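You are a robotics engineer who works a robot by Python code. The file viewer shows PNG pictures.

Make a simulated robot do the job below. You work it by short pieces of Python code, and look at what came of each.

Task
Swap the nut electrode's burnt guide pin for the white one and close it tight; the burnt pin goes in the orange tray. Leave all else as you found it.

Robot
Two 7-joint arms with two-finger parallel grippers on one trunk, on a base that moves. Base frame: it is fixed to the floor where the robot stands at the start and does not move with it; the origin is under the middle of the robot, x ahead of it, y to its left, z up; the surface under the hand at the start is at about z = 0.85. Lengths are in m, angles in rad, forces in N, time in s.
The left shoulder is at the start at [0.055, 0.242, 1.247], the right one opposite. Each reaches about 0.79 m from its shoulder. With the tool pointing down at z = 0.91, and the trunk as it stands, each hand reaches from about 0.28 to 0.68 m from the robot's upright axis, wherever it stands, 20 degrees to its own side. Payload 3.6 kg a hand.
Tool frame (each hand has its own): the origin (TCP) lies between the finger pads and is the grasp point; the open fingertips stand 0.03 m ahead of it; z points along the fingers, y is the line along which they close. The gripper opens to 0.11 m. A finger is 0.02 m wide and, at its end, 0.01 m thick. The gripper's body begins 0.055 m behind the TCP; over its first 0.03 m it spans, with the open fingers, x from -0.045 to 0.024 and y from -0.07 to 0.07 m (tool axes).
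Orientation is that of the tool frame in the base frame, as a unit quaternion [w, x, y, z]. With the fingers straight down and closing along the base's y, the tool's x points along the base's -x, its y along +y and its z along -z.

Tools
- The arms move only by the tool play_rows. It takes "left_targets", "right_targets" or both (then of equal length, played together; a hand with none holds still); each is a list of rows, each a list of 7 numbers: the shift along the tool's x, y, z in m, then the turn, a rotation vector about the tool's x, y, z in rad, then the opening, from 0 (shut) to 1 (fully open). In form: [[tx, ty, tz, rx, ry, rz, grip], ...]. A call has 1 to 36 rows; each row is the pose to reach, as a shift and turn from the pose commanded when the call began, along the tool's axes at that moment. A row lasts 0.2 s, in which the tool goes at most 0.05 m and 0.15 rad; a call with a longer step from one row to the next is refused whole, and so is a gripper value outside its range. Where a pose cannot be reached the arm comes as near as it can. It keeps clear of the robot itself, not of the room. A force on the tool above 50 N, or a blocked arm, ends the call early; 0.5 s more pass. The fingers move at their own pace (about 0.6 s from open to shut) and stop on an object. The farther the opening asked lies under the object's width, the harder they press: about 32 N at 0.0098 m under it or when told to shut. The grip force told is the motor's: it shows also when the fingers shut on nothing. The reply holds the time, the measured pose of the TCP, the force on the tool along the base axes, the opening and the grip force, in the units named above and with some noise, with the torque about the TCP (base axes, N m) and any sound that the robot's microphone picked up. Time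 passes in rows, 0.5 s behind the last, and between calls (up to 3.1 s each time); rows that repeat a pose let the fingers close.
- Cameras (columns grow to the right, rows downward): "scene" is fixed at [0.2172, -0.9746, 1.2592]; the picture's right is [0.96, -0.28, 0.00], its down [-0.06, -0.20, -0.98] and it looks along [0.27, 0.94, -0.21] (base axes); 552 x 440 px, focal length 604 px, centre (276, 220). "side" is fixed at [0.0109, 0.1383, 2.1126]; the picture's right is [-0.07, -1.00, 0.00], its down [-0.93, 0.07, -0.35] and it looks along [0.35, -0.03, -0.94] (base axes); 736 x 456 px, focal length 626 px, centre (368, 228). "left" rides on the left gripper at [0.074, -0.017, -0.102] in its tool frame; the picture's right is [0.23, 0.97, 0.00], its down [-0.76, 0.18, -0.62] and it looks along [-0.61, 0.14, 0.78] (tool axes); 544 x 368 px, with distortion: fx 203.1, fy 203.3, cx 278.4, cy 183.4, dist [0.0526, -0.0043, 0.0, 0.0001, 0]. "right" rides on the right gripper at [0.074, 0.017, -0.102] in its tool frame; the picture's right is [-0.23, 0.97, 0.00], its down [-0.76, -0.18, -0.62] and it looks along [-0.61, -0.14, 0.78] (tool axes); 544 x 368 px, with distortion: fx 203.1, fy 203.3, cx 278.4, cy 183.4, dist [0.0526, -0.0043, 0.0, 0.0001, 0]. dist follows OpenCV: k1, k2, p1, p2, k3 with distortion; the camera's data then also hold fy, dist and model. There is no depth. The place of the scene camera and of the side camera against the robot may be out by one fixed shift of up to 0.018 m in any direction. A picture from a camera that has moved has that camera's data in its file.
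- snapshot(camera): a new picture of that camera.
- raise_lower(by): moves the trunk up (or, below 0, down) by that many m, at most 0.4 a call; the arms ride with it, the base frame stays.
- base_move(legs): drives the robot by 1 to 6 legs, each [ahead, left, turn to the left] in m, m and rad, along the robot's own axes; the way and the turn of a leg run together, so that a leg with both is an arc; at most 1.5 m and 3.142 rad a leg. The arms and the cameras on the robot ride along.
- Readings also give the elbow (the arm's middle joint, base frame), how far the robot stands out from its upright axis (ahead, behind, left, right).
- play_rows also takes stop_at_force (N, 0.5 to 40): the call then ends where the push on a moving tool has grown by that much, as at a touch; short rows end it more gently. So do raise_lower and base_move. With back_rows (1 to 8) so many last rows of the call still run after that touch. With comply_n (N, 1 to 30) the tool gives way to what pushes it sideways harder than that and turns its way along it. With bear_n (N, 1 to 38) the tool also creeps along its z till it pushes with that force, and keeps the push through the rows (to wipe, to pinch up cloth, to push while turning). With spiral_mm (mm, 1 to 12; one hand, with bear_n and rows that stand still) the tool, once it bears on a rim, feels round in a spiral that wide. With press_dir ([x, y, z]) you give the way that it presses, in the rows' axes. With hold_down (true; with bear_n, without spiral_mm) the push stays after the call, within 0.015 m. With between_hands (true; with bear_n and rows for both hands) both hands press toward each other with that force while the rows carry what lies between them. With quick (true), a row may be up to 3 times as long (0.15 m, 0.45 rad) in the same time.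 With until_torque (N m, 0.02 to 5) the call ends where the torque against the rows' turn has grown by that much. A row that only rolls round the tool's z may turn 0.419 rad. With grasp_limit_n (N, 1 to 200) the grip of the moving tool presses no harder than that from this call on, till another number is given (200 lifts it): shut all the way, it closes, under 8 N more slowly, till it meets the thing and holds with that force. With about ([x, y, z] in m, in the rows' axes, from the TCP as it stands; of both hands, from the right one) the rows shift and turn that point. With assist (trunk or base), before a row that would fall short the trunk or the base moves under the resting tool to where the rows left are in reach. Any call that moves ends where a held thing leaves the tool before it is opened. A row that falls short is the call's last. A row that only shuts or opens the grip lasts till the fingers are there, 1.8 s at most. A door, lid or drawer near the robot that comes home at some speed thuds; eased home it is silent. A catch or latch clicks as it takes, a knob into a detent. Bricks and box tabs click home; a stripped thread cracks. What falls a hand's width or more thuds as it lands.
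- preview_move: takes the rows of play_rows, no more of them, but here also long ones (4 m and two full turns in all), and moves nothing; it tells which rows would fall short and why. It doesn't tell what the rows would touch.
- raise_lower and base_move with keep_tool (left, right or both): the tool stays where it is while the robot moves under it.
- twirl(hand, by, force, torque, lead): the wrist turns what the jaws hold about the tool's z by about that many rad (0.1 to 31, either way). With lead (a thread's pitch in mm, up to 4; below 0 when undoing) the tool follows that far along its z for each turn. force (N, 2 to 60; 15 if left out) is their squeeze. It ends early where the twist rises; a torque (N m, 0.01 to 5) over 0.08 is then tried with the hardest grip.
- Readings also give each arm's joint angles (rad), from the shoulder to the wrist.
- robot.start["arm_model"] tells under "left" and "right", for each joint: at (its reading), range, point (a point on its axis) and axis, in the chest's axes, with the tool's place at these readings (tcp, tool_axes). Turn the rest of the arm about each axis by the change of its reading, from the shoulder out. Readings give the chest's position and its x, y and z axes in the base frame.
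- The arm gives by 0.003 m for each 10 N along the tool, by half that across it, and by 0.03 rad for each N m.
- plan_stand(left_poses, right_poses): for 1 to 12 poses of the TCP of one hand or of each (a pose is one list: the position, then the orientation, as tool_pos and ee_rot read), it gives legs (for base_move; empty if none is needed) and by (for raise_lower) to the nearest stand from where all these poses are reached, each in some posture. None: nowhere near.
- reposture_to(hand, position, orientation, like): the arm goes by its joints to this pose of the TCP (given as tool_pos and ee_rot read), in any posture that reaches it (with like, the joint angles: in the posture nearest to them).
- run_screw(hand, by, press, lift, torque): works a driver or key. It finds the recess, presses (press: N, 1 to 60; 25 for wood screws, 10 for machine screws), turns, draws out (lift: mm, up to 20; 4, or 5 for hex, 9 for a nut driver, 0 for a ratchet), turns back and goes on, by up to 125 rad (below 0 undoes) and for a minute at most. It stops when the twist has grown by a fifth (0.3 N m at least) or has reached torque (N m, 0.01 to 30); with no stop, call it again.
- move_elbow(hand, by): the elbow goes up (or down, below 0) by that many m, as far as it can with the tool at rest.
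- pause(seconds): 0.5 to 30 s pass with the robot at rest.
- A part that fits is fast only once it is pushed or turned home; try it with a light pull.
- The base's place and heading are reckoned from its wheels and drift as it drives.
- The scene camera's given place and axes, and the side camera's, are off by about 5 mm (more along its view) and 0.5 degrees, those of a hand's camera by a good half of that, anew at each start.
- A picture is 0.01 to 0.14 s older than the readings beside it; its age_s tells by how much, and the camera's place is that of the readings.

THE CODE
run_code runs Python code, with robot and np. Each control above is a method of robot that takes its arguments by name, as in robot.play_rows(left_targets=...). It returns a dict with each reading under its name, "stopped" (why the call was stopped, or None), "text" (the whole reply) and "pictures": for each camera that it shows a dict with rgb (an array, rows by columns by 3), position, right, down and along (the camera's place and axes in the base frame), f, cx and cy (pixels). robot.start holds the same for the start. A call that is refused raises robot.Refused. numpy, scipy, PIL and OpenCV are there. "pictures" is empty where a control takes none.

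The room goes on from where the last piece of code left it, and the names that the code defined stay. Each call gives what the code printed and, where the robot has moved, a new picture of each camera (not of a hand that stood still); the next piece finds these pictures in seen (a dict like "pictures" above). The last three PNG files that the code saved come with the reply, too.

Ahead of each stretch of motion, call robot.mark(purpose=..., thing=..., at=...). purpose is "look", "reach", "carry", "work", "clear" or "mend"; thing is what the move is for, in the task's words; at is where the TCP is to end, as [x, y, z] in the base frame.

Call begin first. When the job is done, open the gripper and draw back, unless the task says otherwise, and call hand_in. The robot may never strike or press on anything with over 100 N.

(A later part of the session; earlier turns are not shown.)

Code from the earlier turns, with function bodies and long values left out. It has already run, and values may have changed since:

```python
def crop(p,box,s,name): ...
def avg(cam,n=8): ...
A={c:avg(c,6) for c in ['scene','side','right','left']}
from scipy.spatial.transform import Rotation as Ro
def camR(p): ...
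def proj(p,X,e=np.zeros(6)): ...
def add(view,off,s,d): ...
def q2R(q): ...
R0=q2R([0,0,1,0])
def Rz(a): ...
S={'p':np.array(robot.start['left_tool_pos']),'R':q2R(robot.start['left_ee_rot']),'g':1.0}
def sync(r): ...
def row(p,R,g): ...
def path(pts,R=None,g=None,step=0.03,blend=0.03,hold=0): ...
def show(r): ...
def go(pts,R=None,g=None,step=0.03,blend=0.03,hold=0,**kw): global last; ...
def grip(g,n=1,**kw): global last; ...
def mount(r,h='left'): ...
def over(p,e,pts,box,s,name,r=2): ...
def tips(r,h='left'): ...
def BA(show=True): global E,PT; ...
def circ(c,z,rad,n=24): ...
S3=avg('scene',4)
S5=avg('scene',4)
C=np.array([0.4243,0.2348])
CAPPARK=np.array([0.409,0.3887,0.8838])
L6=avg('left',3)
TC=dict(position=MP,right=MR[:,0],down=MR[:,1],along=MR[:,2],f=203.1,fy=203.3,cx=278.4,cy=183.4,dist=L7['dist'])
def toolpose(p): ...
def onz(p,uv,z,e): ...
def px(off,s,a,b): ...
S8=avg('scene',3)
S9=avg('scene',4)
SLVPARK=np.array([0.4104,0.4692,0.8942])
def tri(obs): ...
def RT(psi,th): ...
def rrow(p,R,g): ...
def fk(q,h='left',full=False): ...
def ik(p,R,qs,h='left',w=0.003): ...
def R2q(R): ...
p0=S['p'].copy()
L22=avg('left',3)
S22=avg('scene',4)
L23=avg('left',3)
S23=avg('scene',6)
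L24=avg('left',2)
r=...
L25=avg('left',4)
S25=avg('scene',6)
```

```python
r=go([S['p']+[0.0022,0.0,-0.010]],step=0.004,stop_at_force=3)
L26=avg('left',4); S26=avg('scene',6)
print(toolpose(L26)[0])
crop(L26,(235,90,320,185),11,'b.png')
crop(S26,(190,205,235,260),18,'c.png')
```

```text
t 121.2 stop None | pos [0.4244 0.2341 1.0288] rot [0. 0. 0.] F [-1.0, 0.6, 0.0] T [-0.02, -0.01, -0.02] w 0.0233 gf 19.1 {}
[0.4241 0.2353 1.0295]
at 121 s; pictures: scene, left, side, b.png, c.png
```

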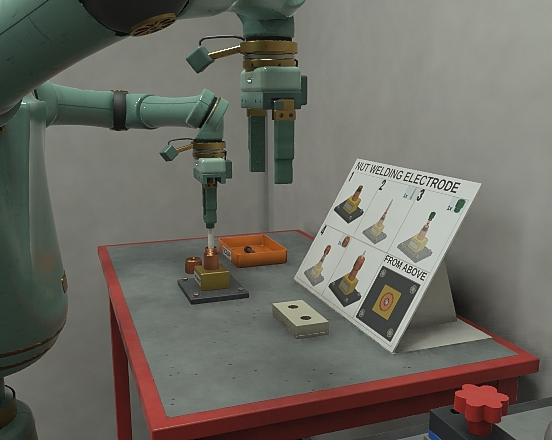

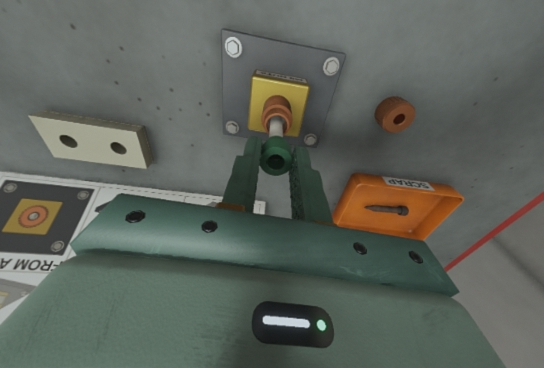

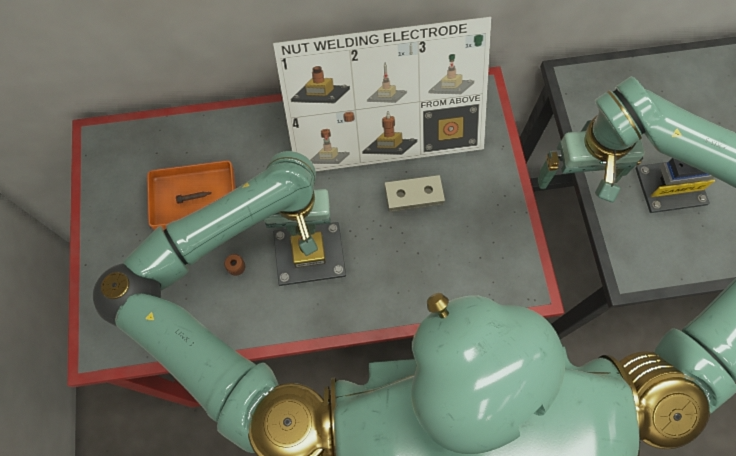

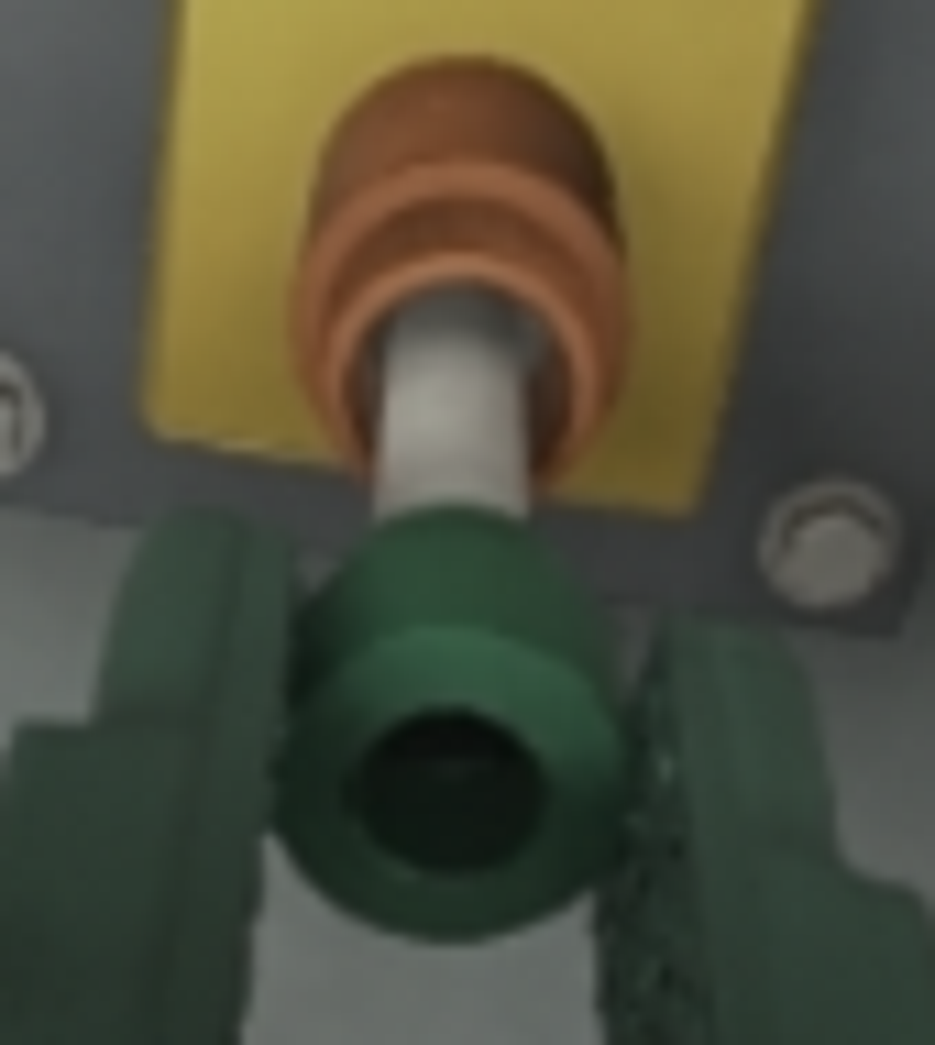

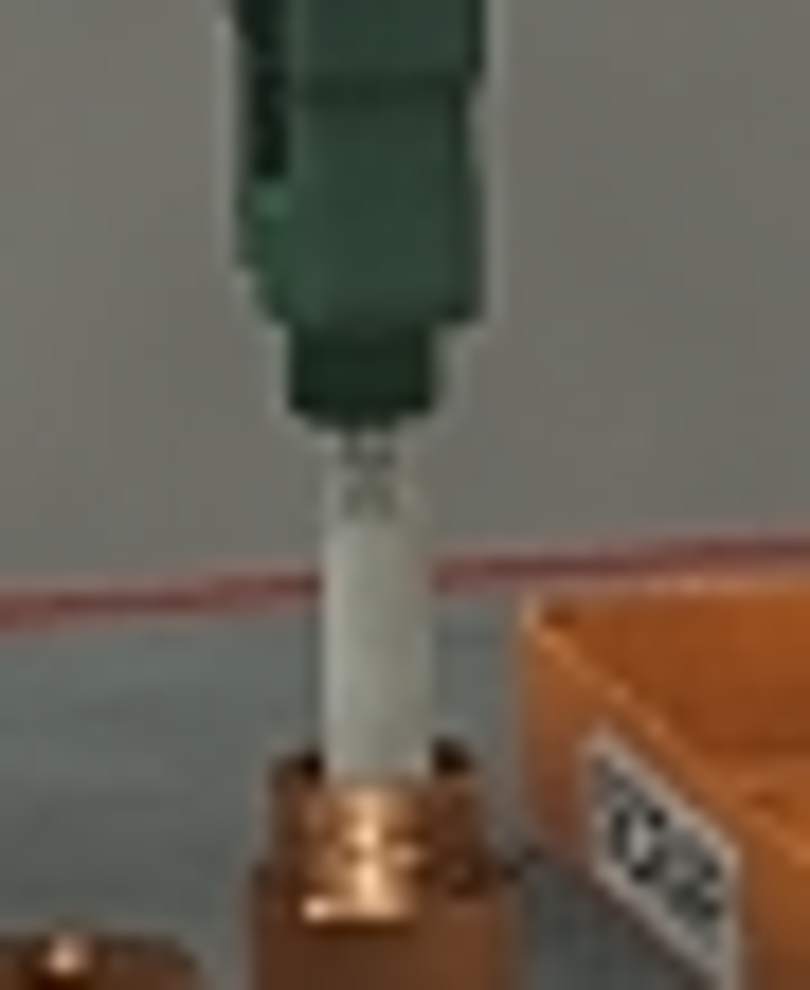

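```python
p0=S['p']+[0.0006,-0.0001,0]
r=go([p0+[0,0,-0.003],[p0[0],p0[1],0.973]],step=0.005,blend=0.002,stop_at_force=6)
print(r['text'])
L27=avg('left',3); S27=avg('scene',4)
crop(L27,(210,90,345,225),7,'a.png')
crop(np.hstack([S27['rgb'][215:270,195:228],S8['rgb'][215:270,195:228]]),(0,0,66,55),16,'c.png')
```

```text
t 125.3 stop stopped in row 17 (left hand): the force on the tool changed by as much as was asked; the commanded pose now lies on the row's line, as far along as the tool got | pos [0.4251 0.2337 0.976 ] rot [ 0.     0.004 -0.004] F [-1.3, 0.6, 2.6] T [0.04, 0.02, -0.01] w 0.0233 gf 18.8 {}
t: 125.3
left_tool_pos: [0.4251, 0.2337, 0.976]
left_ee_rot: [-0.002, 0.002, 1.0, 0.0]
left_contact_force: [-1.3, 0.6, 2.6]
left_torque: [0.04, 0.02, -0.01]
left_width: 0.0233
left_grasp_force: 18.8
left_joint angles: [1.401, 0.916, -1.501, 1.979, 1.939, -1.82, 1.634]
left_elbow: [0.2631, 0.4692, 1.1909]
right_tool_pos: [0.4186, -0.2389, 1.1797]
right_ee_rot: [0.0, -0.001, 1.0, 0.0]
right_contact_force: [0.0, -0.3, 0.4]
right_torque: [0.02, 0.0, 0.0]
right_width: 0.11
right_grasp_force: 0.0
right_joint angles: [2.178, 0.906, -1.794, 1.957, -1.873, 1.99, -2.773]
right_elbow: [0.245, -0.471, 1.3485]
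left joints allow a turn about the tool's z of: [5.061, -1.396]
trunk travel left (down, up): [-0.361, 0.402]
robot x, y, heading: [0.0004, -0.0008, -0.004]
stands out: [0.48, 0.273, 0.537, 0.539]
chest position: [0.0361, 0.0001, 1.2465]
chest axes: [[0.9951, -0.0001, -0.0985], [0.0001, 1.0, 0.0], [0.0985, 0.0, 0.9951]]
stopped in row 17 (left hand): the force on the tool changed by as much as was asked; the commanded pose now lies on the row's line, as far along as the tool got
at 125 s; pictures: scene, left, side, a.png, c.png
```

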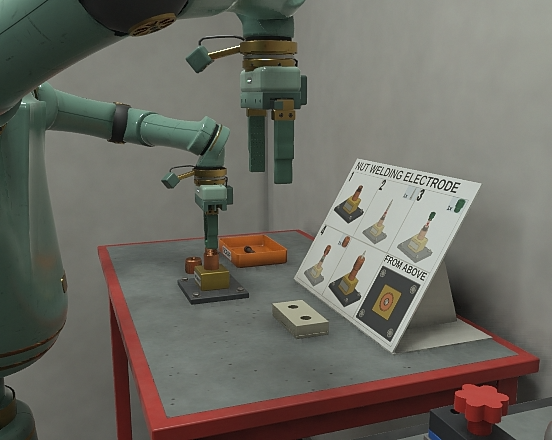

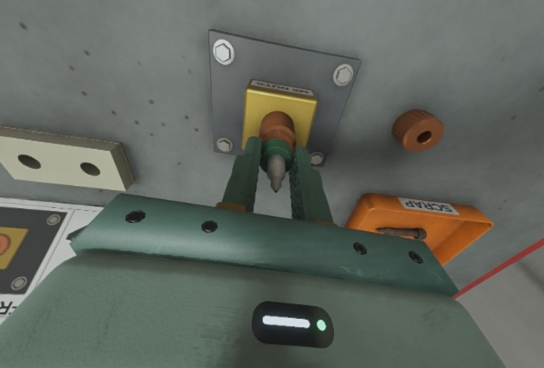

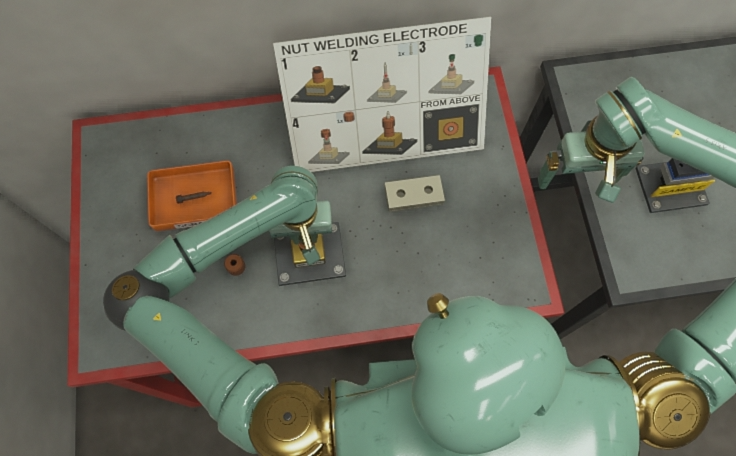

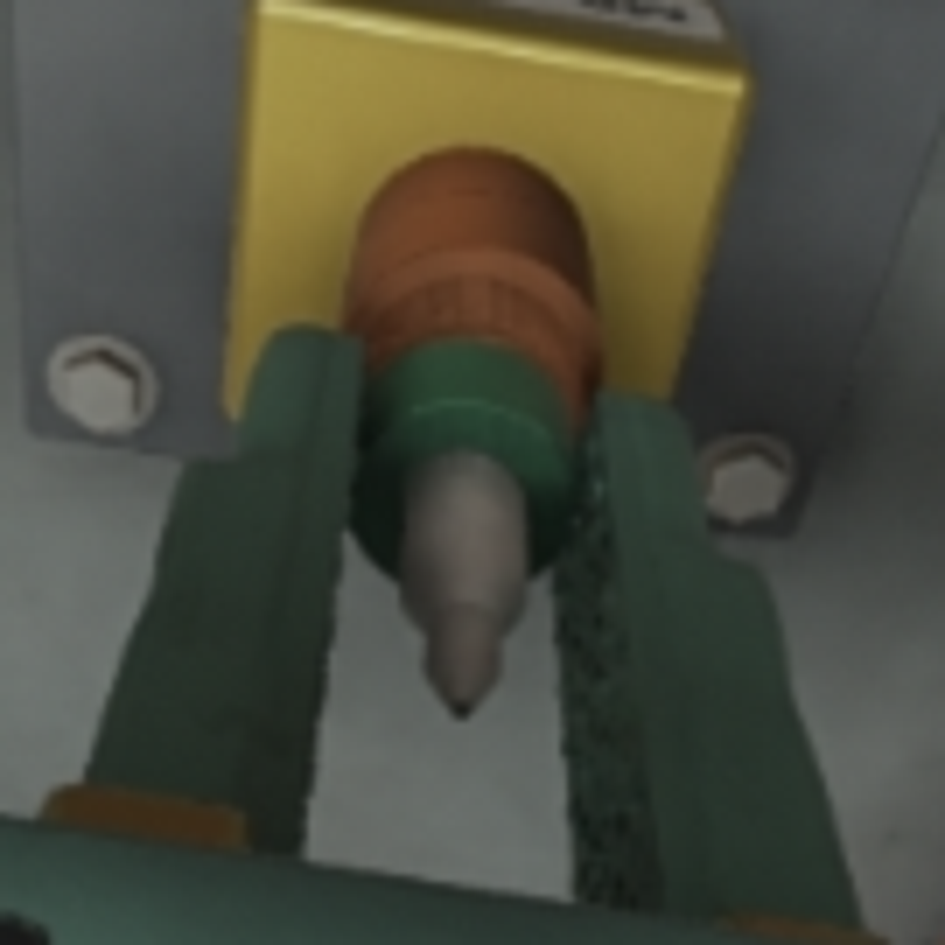

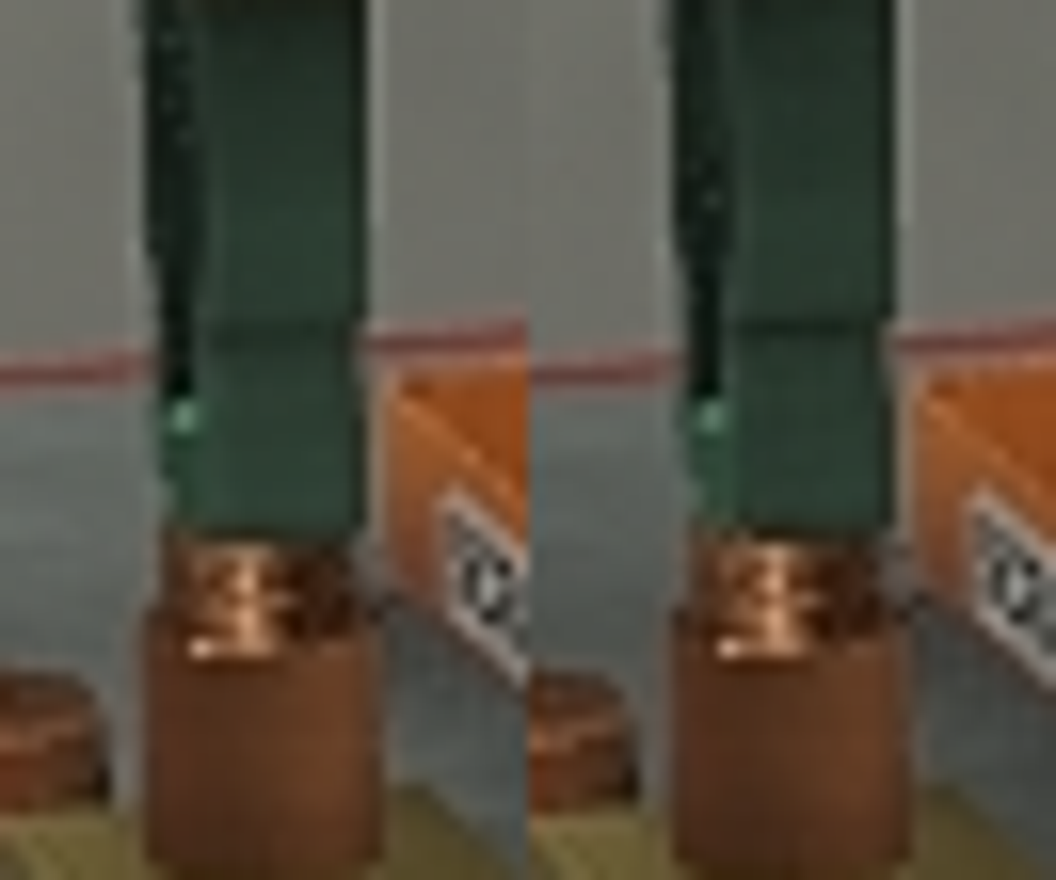

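```python
S['p']=np.array([0.4255,0.2339,0.9757]); S['R']=R0.copy()
robot.mark(purpose='clear',thing="green sleeve",at=[0.4255,0.234,1.03])
r=grip(0.54)
robot.mark(purpose='reach',thing="nut electrode's cap",at=[float(x) for x in CAPPARK])
r=go([(0.4255,0.2339,1.06),(0.4092,0.3885,1.03),(0.4092,0.3885,0.8858)],R=R0,step=0.045,blend=0.05)
L28=avg('left',3); S28=avg('scene',4)
crop(np.hstack([L28['rgb'][110:215,220:335],L6['rgb'][110:215,220:335]]),(0,0,230,105),6,'a.png')
crop(np.hstack([S28['rgb'][215:270,195:228],S5['rgb'][215:270,195:228]]),(0,0,66,55),16,'c.png')
```

```text
t 125.8 stop None | pos [0.4254 0.2337 0.9762] rot [ 0.     0.004 -0.004] F [-0.4, -0.9, 0.2] T [0.0, -0.03, 0.03] w 0.059 gf 0.0 {}
t 128.5 stop None | pos [0.4088 0.3896 0.8862] rot [ 0.     0.006 -0.004] F [0.1, 0.0, -0.1] T [-0.02, -0.04, 0.01] w 0.059 gf 0.0 {}
at 129 s; pictures: scene, left, side, a.png, c.png
```

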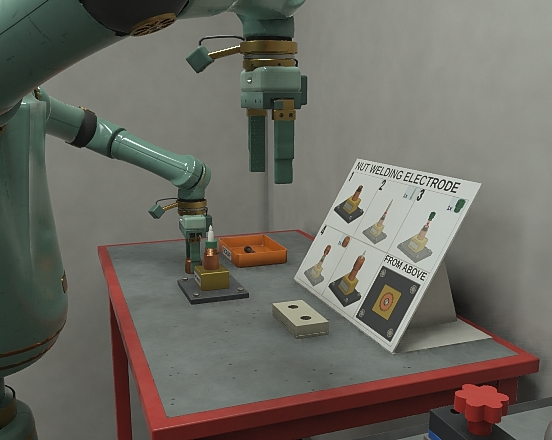

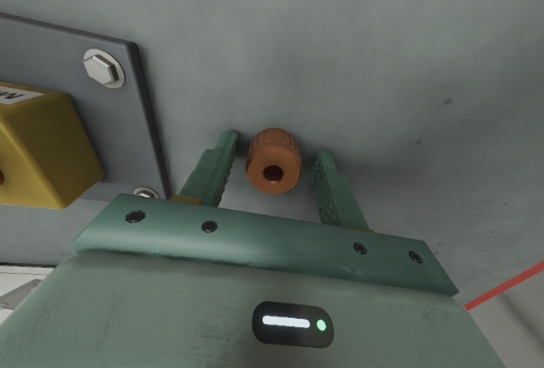

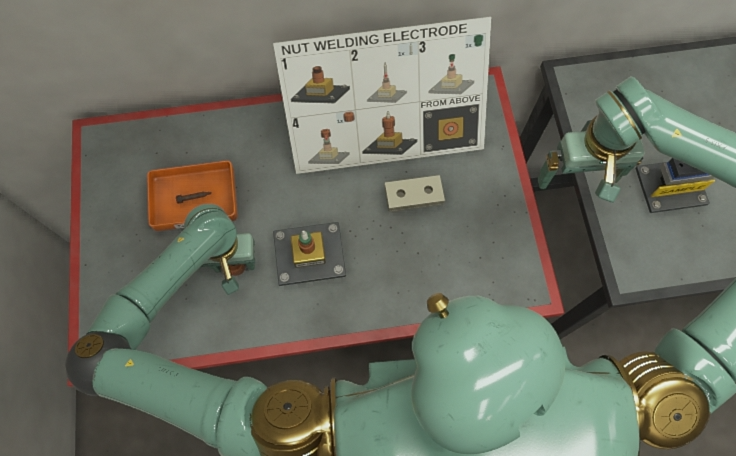

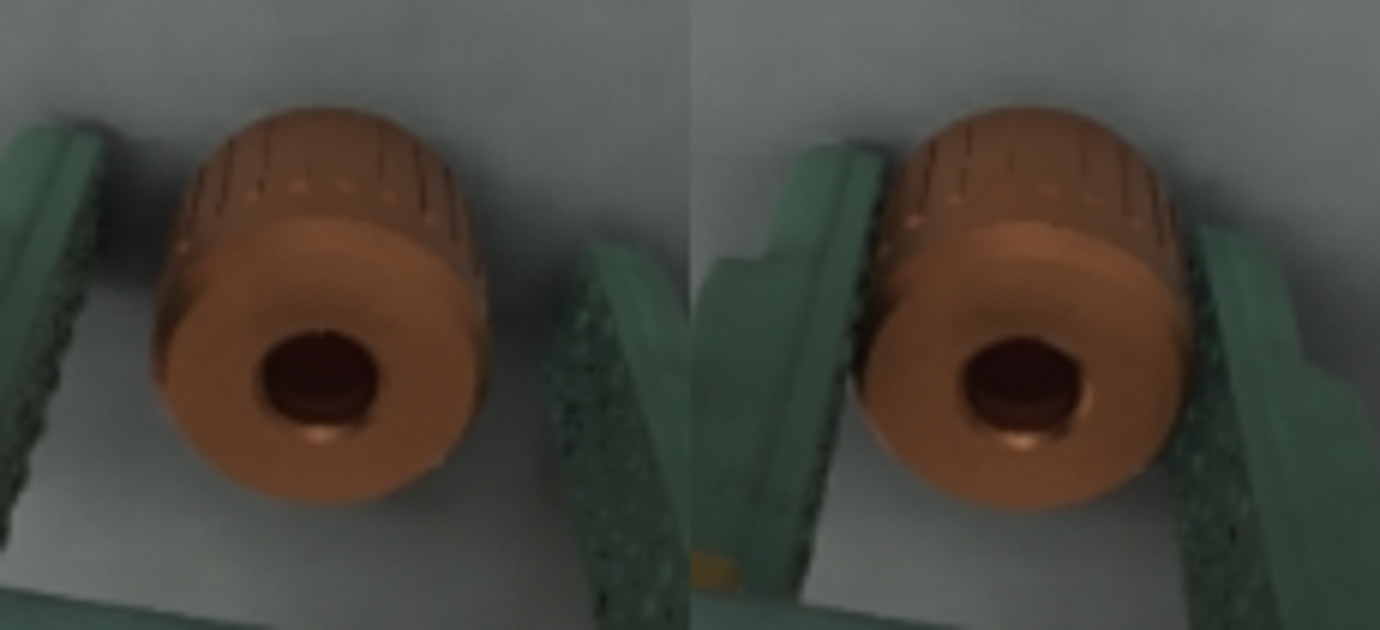

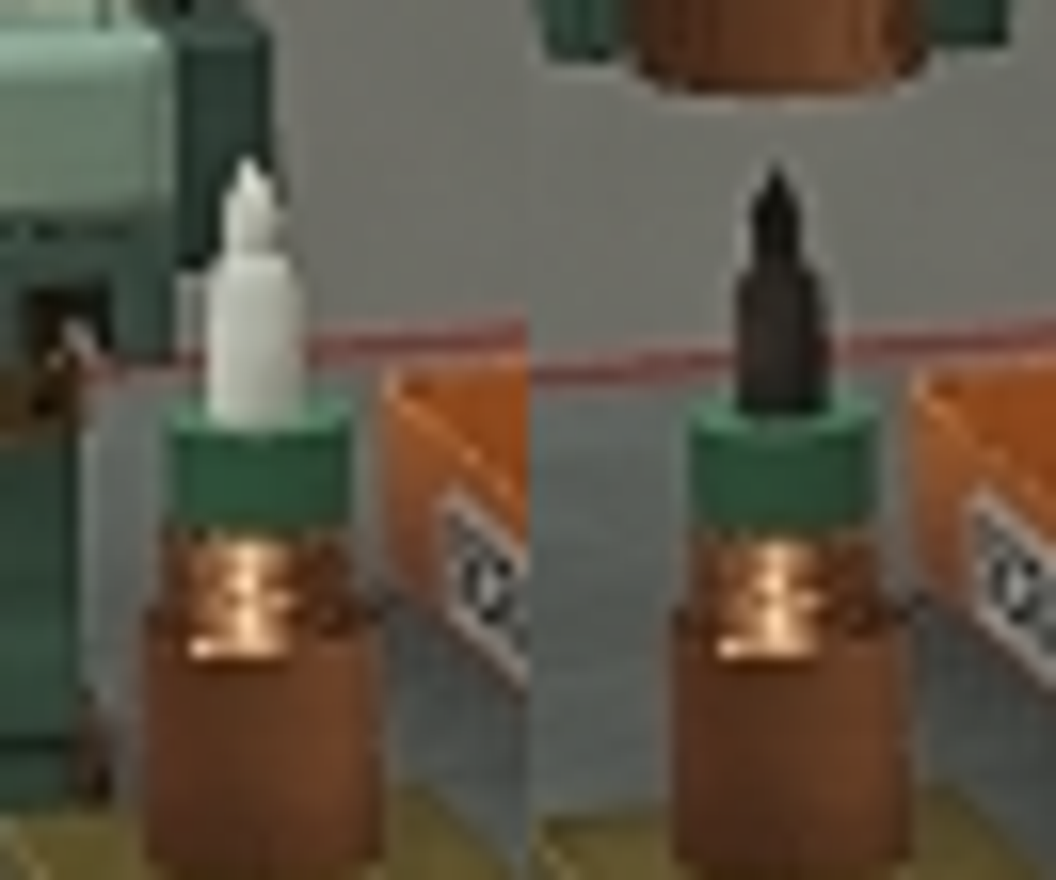

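```python
r=go([S['p']+[0.0006,-0.0012,-0.002]],g=0.0,hold=4,grasp_limit_n=200)
L29=avg('left',2)
if 0.035<r['left_width']<0.041:
    robot.mark(purpose='carry',thing="nut electrode's cap",at=[0.4245,0.2345,0.974])
    r=go([(0.4098,0.3873,1.05),(0.4252,0.2338,1.072),(0.4252,0.2338,1.002)],R=R0,step=0.035,blend=0.05)
L30=avg('left',4); S30=avg('scene',6)
print(toolpose(L30)[0])
crop(np.hstack([L29['rgb'][110:215,220:335],L6['rgb'][110:215,220:335]]),(0,0,230,105),6,'a.png')
crop(L30,(210,70,345,205),7,'b.png')
crop(S30,(190,205,235,260),18,'c.png')
```

```text
t 129.8 stop None | pos [0.4086 0.3897 0.8853] rot [ 0.     0.004 -0.004] F [-1.9, 1.2, 5.9] T [0.0, 0.13, 0.0] w 0.0375 gf 32.0 {}
t 133.3 stop None | pos [0.4262 0.2333 1.0027] rot [ 0.     0.002 -0.004] F [0.6, -0.2, -1.4] T [0.0, 0.03, 0.0] w 0.0375 gf 32.0 {}
[0.4249 0.2337 1.0038]
at 133 s; pictures: scene, left, side, a.png, b.png, c.png
```

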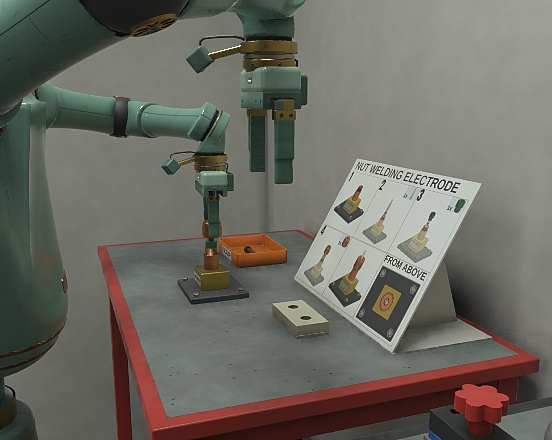

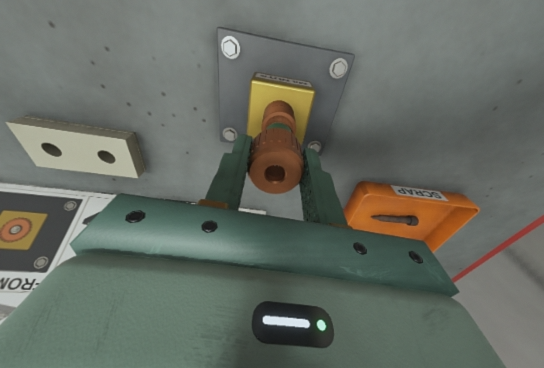

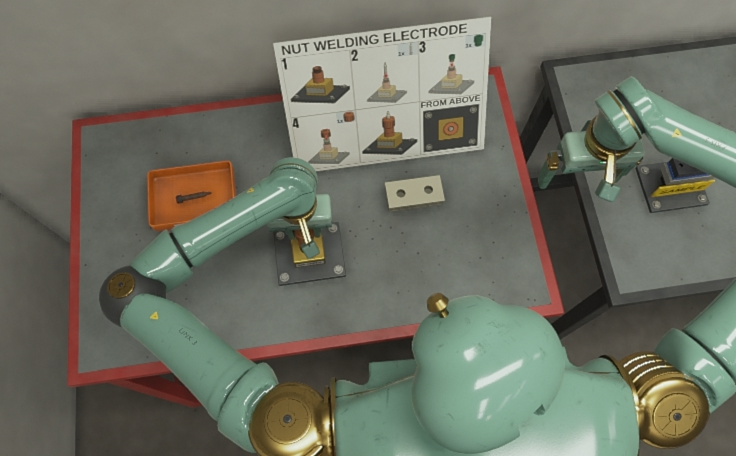

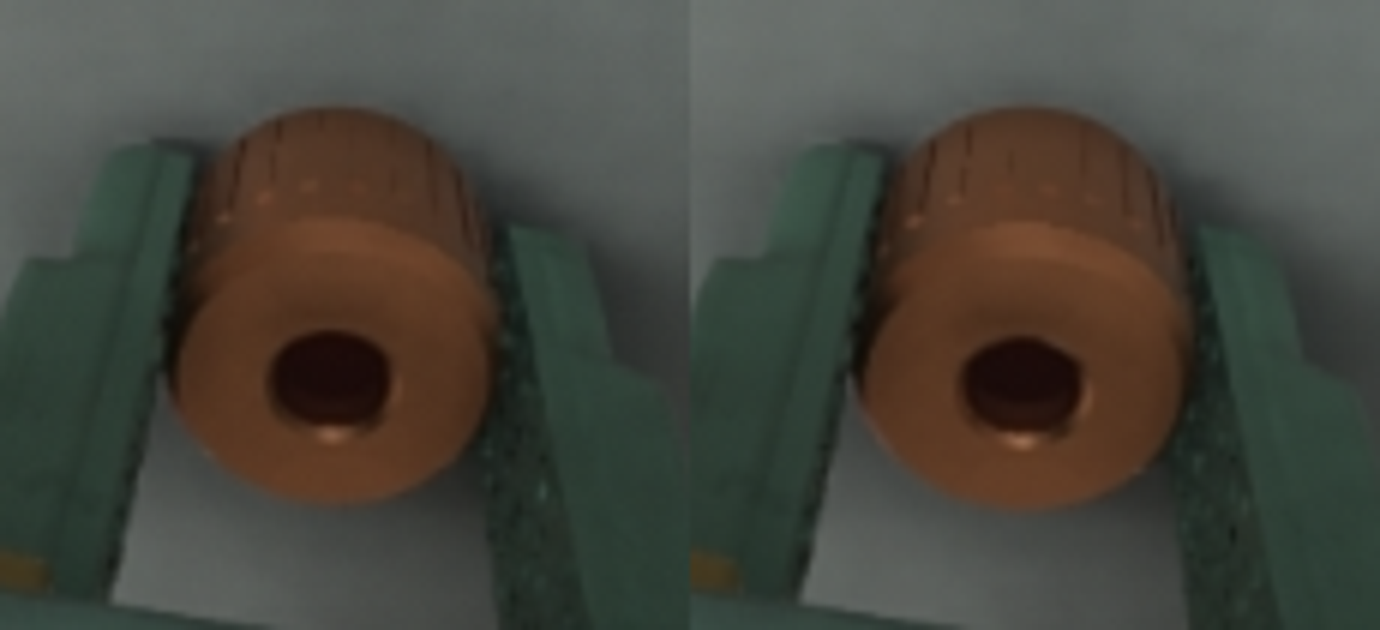

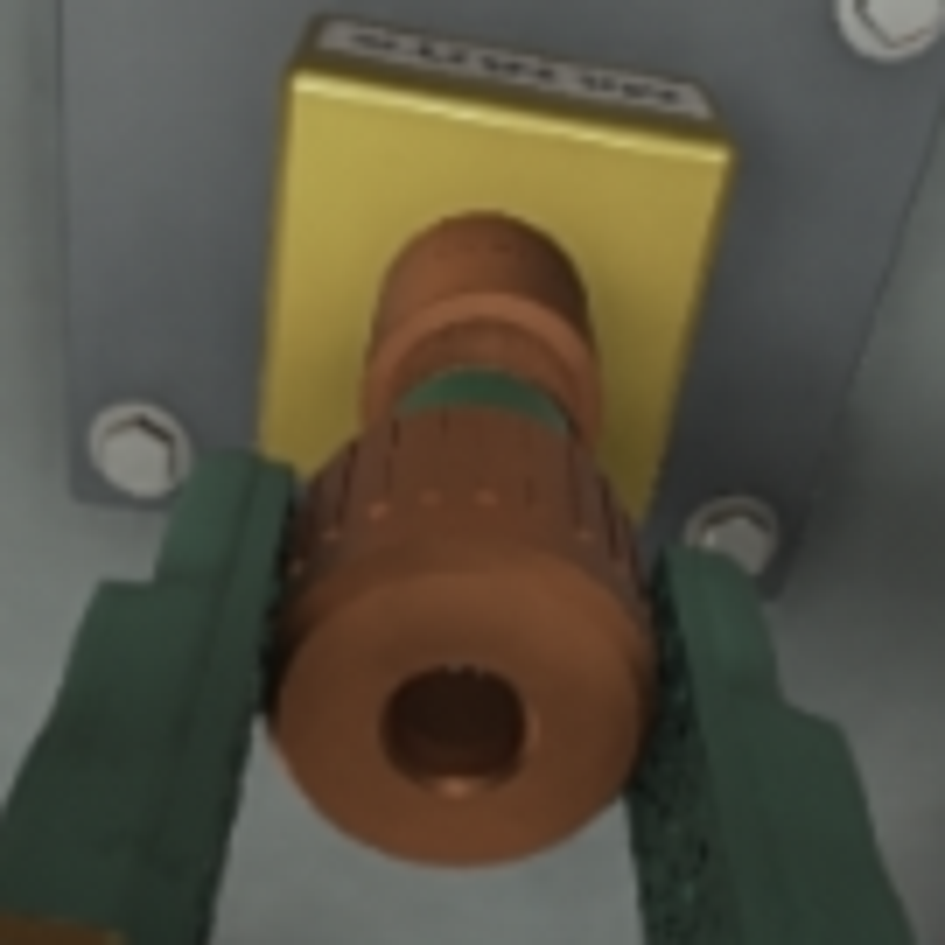

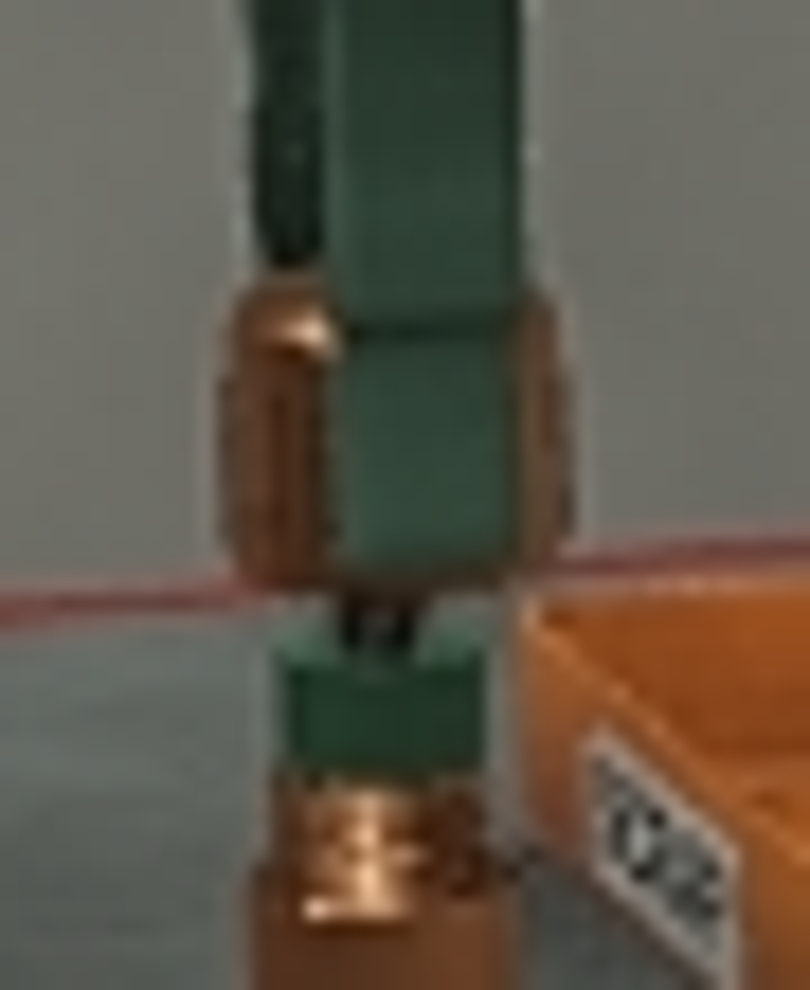

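```python
r=go([S['p']+[-0.0025,0.0010,-0.006]],step=0.004,stop_at_force=4)
L31=avg('left',4); S31=avg('scene',6)
print(toolpose(L31)[0])
over(dict(TC,rgb=L31['rgb']),E['left'],[[0,0,k] for k in np.arange(0.004,.15,.008)],(210,70,345,205),7,'b.png')
over(S31,E['scene'],[[*C,z] for z in np.arange(.92,1.02,.005)],(190,205,235,260),18,'c.png')
```

```text
t 134.2 stop None | pos [0.4246 0.2339 0.9963] rot [ 0.     0.002 -0.004] F [-0.7, 0.4, -2.4] T [0.0, -0.01, 0.04] w 0.0375 gf 31.8 {}
[0.4254 0.2355 0.9975]
at 134 s; pictures: scene, left, side, b.png, c.png
```

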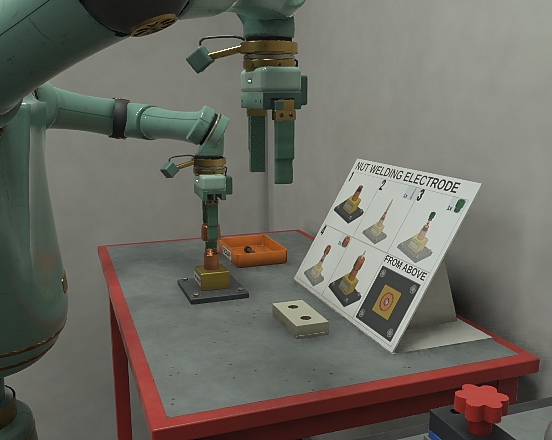

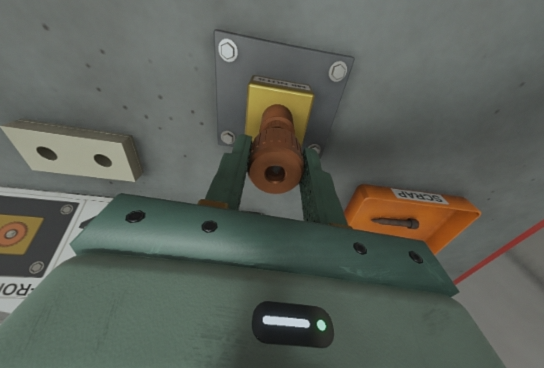

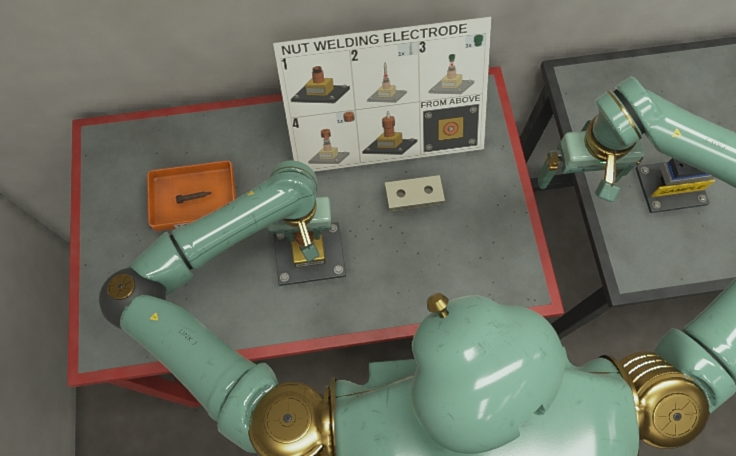

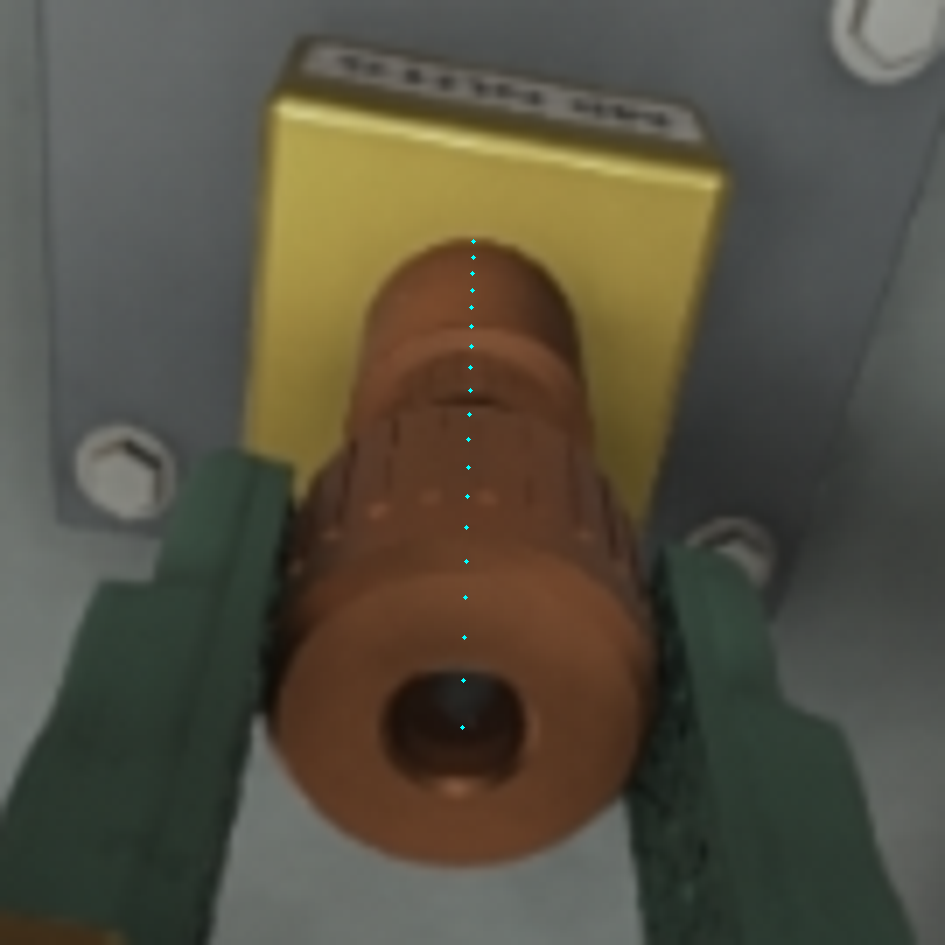

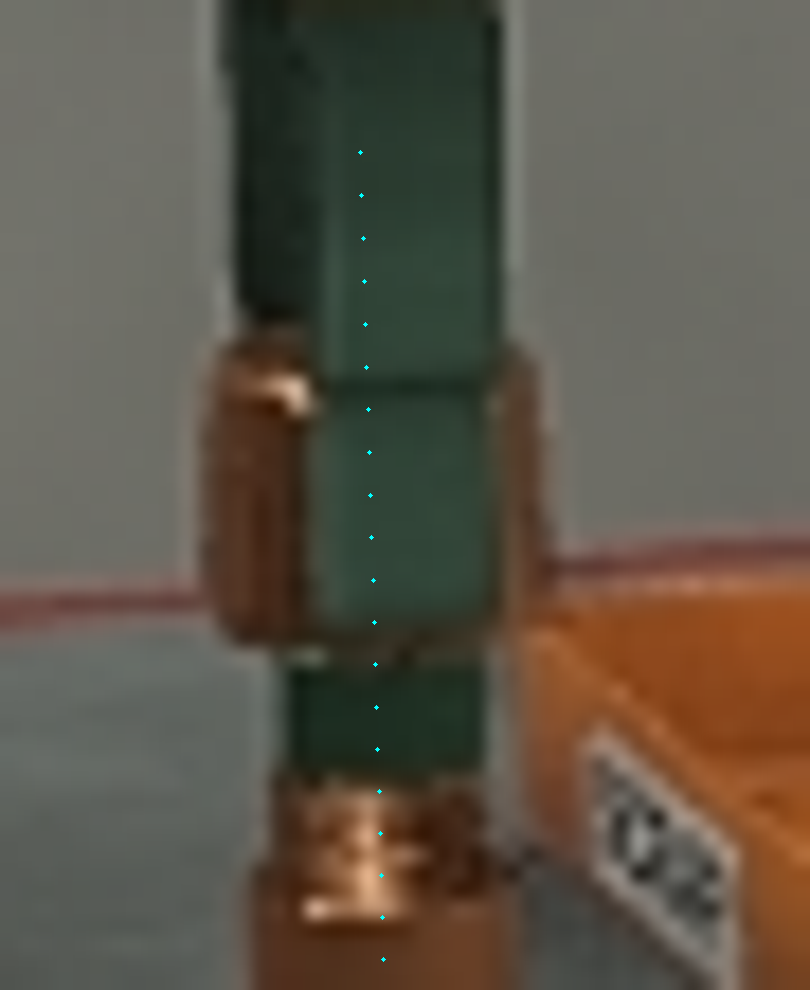

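```python
p0=S['p'].copy()
r=go([[p0[0],p0[1],0.968]],step=0.004,stop_at_force=5)
print(r['text'])
L32=avg('left',3); S32=avg('scene',4)
crop(L32,(210,90,345,225),7,'a.png')
crop(np.hstack([S32['rgb'][215:270,195:228],S3['rgb'][215:270,195:228]]),(0,0,66,55),16,'c.png')
```

```text
t 136.7 stop stopped in row 10 (left hand): the force on the tool changed by as much as was asked; the commanded pose now lies on the row's line, as far along as the tool got | pos [0.4246 0.2349 0.9741] rot [ 0.     0.002 -0.004] F [1.0, -1.9, -1.4] T [-0.04, -0.02, -0.01] w 0.0375 gf 32.1 {}
t: 136.7
left_tool_pos: [0.4246, 0.2349, 0.9741]
left_ee_rot: [-0.001, 0.002, 1.0, 0.0]
left_contact_force: [1.0, -1.9, -1.4]
left_torque: [-0.04, -0.02, -0.01]
left_width: 0.0375
left_grasp_force: 32.1
left_joint angles: [1.396, 0.922, -1.499, 1.986, 1.932, -1.817, 1.634]
left_elbow: [0.2599, 0.4707, 1.191]
right_tool_pos: [0.4193, -0.2395, 1.1808]
right_ee_rot: [0.0, -0.001, 1.0, 0.0]
right_contact_force: [-1.0, 0.0, -0.6]
right_torque: [-0.02, -0.02, -0.01]
right_width: 0.11
right_grasp_force: 0.1
right_joint angles: [2.18, 0.906, -1.792, 1.957, -1.871, 1.991, -2.773]
right_elbow: [0.245, -0.471, 1.3485]
left joints allow a turn about the tool's z of: [5.061, -1.396]
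trunk travel left (down, up): [-0.361, 0.402]
robot x, y, heading: [0.0004, -0.0008, -0.004]
stands out: [0.479, 0.273, 0.538, 0.539]
chest position: [0.0368, -0.0001, 1.246]
chest axes: [[0.9951, 0.0, -0.0993], [0.0001, 1.0, 0.0002], [0.0993, -0.0002, 0.9951]]
stopped in row 10 (left hand): the force on the tool changed by as much as was asked; the commanded pose now lies on the row's line, as far along as the tool got
at 137 s; pictures: scene, left, side, a.png, c.png
```

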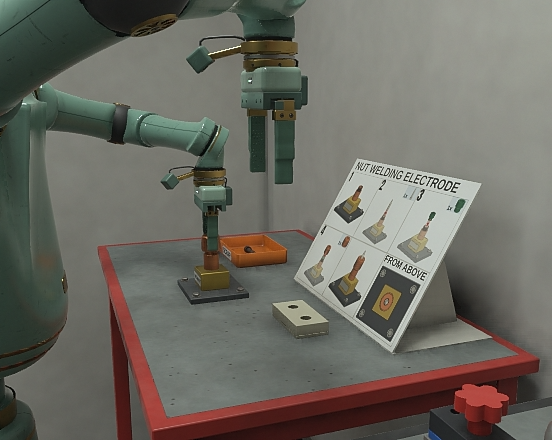

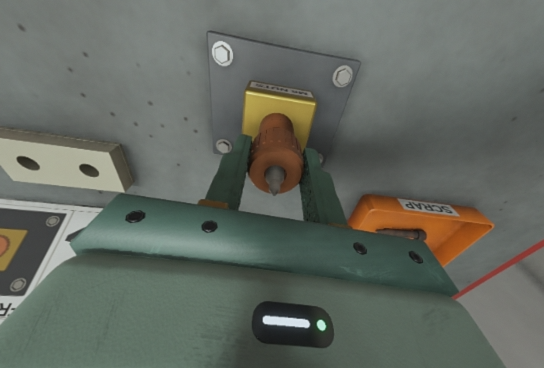

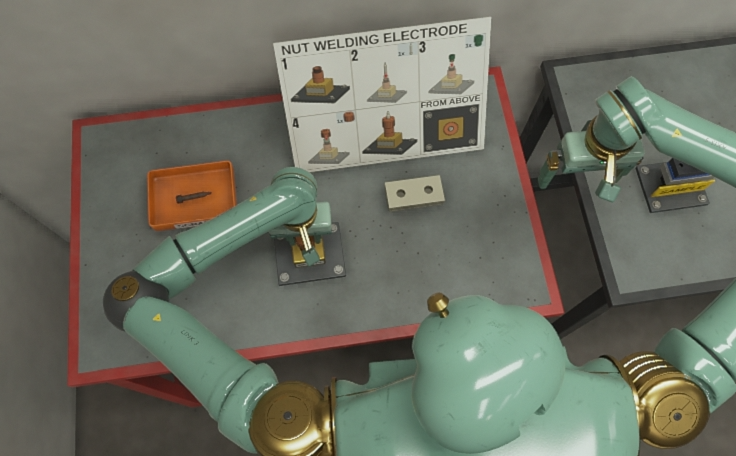

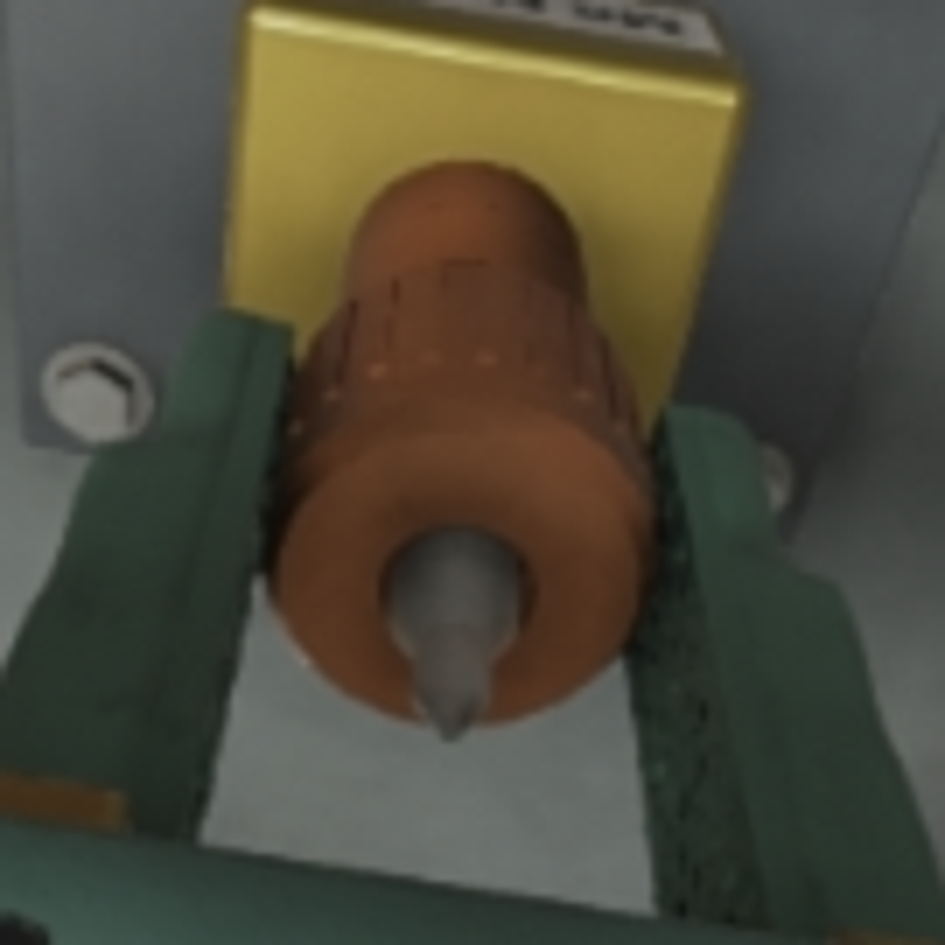

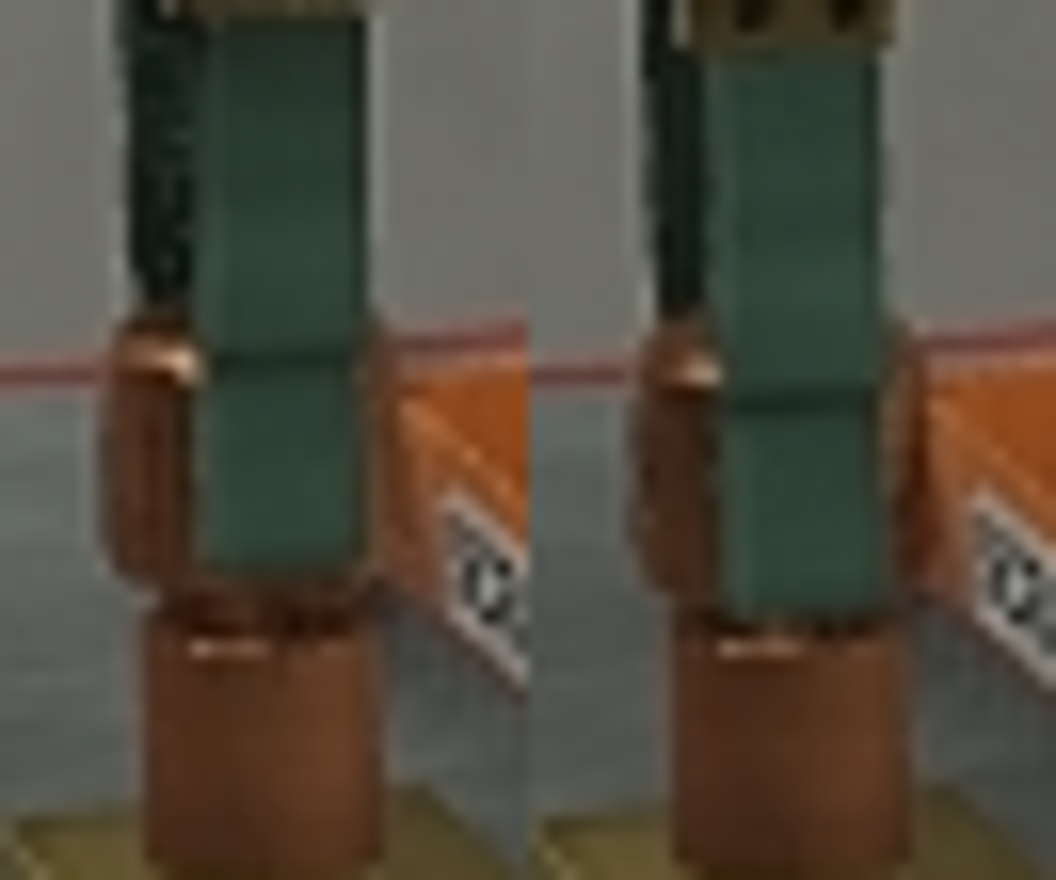

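```python
robot.mark(purpose='work',thing="nut electrode's cap",at=[0.4245,0.2348,0.968])
r=robot.twirl(hand='left',by=28,force=20,torque=1.0,lead=2.0); last=r
print(r['text'])
L33=avg('left',3); S33=avg('scene',6)
crop(L33,(210,90,345,225),7,'a.png')
crop(np.hstack([S33['rgb'][215:270,195:228],A['scene']['rgb'][215:270,195:228]]),(0,0,66,55),16,'c.png')
```

```text
t: 195.4
left_tool_pos: [0.4241, 0.2345, 0.973]
left_ee_rot: [0.002, 0.959, 0.283, -0.007]
left_contact_force: [-0.4, -0.7, 0.4]
left_mean force: [-0.62, 0.23, -0.73]
left_torque: [0.02, 0.01, -0.01]
left_width: 0.0575
left_grasp_force: 0.1
left_joint angles: [1.332, 0.916, -1.422, 1.976, 1.943, -1.866, -0.927]
left_elbow: [0.2622, 0.4725, 1.1774]
right_tool_pos: [0.4191, -0.2392, 1.181]
right_ee_rot: [0.0, -0.001, 1.0, 0.0]
right_contact_force: [-0.1, 0.0, 0.0]
right_mean force: [0.47, 0.33, 0.05]
right_torque: [0.02, 0.0, 0.01]
right_width: 0.11
right_grasp_force: 0.1
right_joint angles: [2.18, 0.906, -1.792, 1.957, -1.873, 1.991, -2.773]
right_elbow: [0.245, -0.471, 1.3485]
trunk travel left (down, up): [-0.361, 0.403]
robot x, y, heading: [0.0004, -0.0008, -0.004]
stands out: [0.502, 0.273, 0.539, 0.539]
chest position: [0.0366, 0.0001, 1.2461]
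chest axes: [[0.9951, 0.0, -0.0991], [0.0, 1.0, 0.0], [0.0991, 0.0, 0.9951]]
fingers rolled: 21.014
strokes: 11
stopped: it turns too hard, or the strokes slip, at about 0.80 N m
at 195 s; pictures: scene, left, side, a.png, c.png
```

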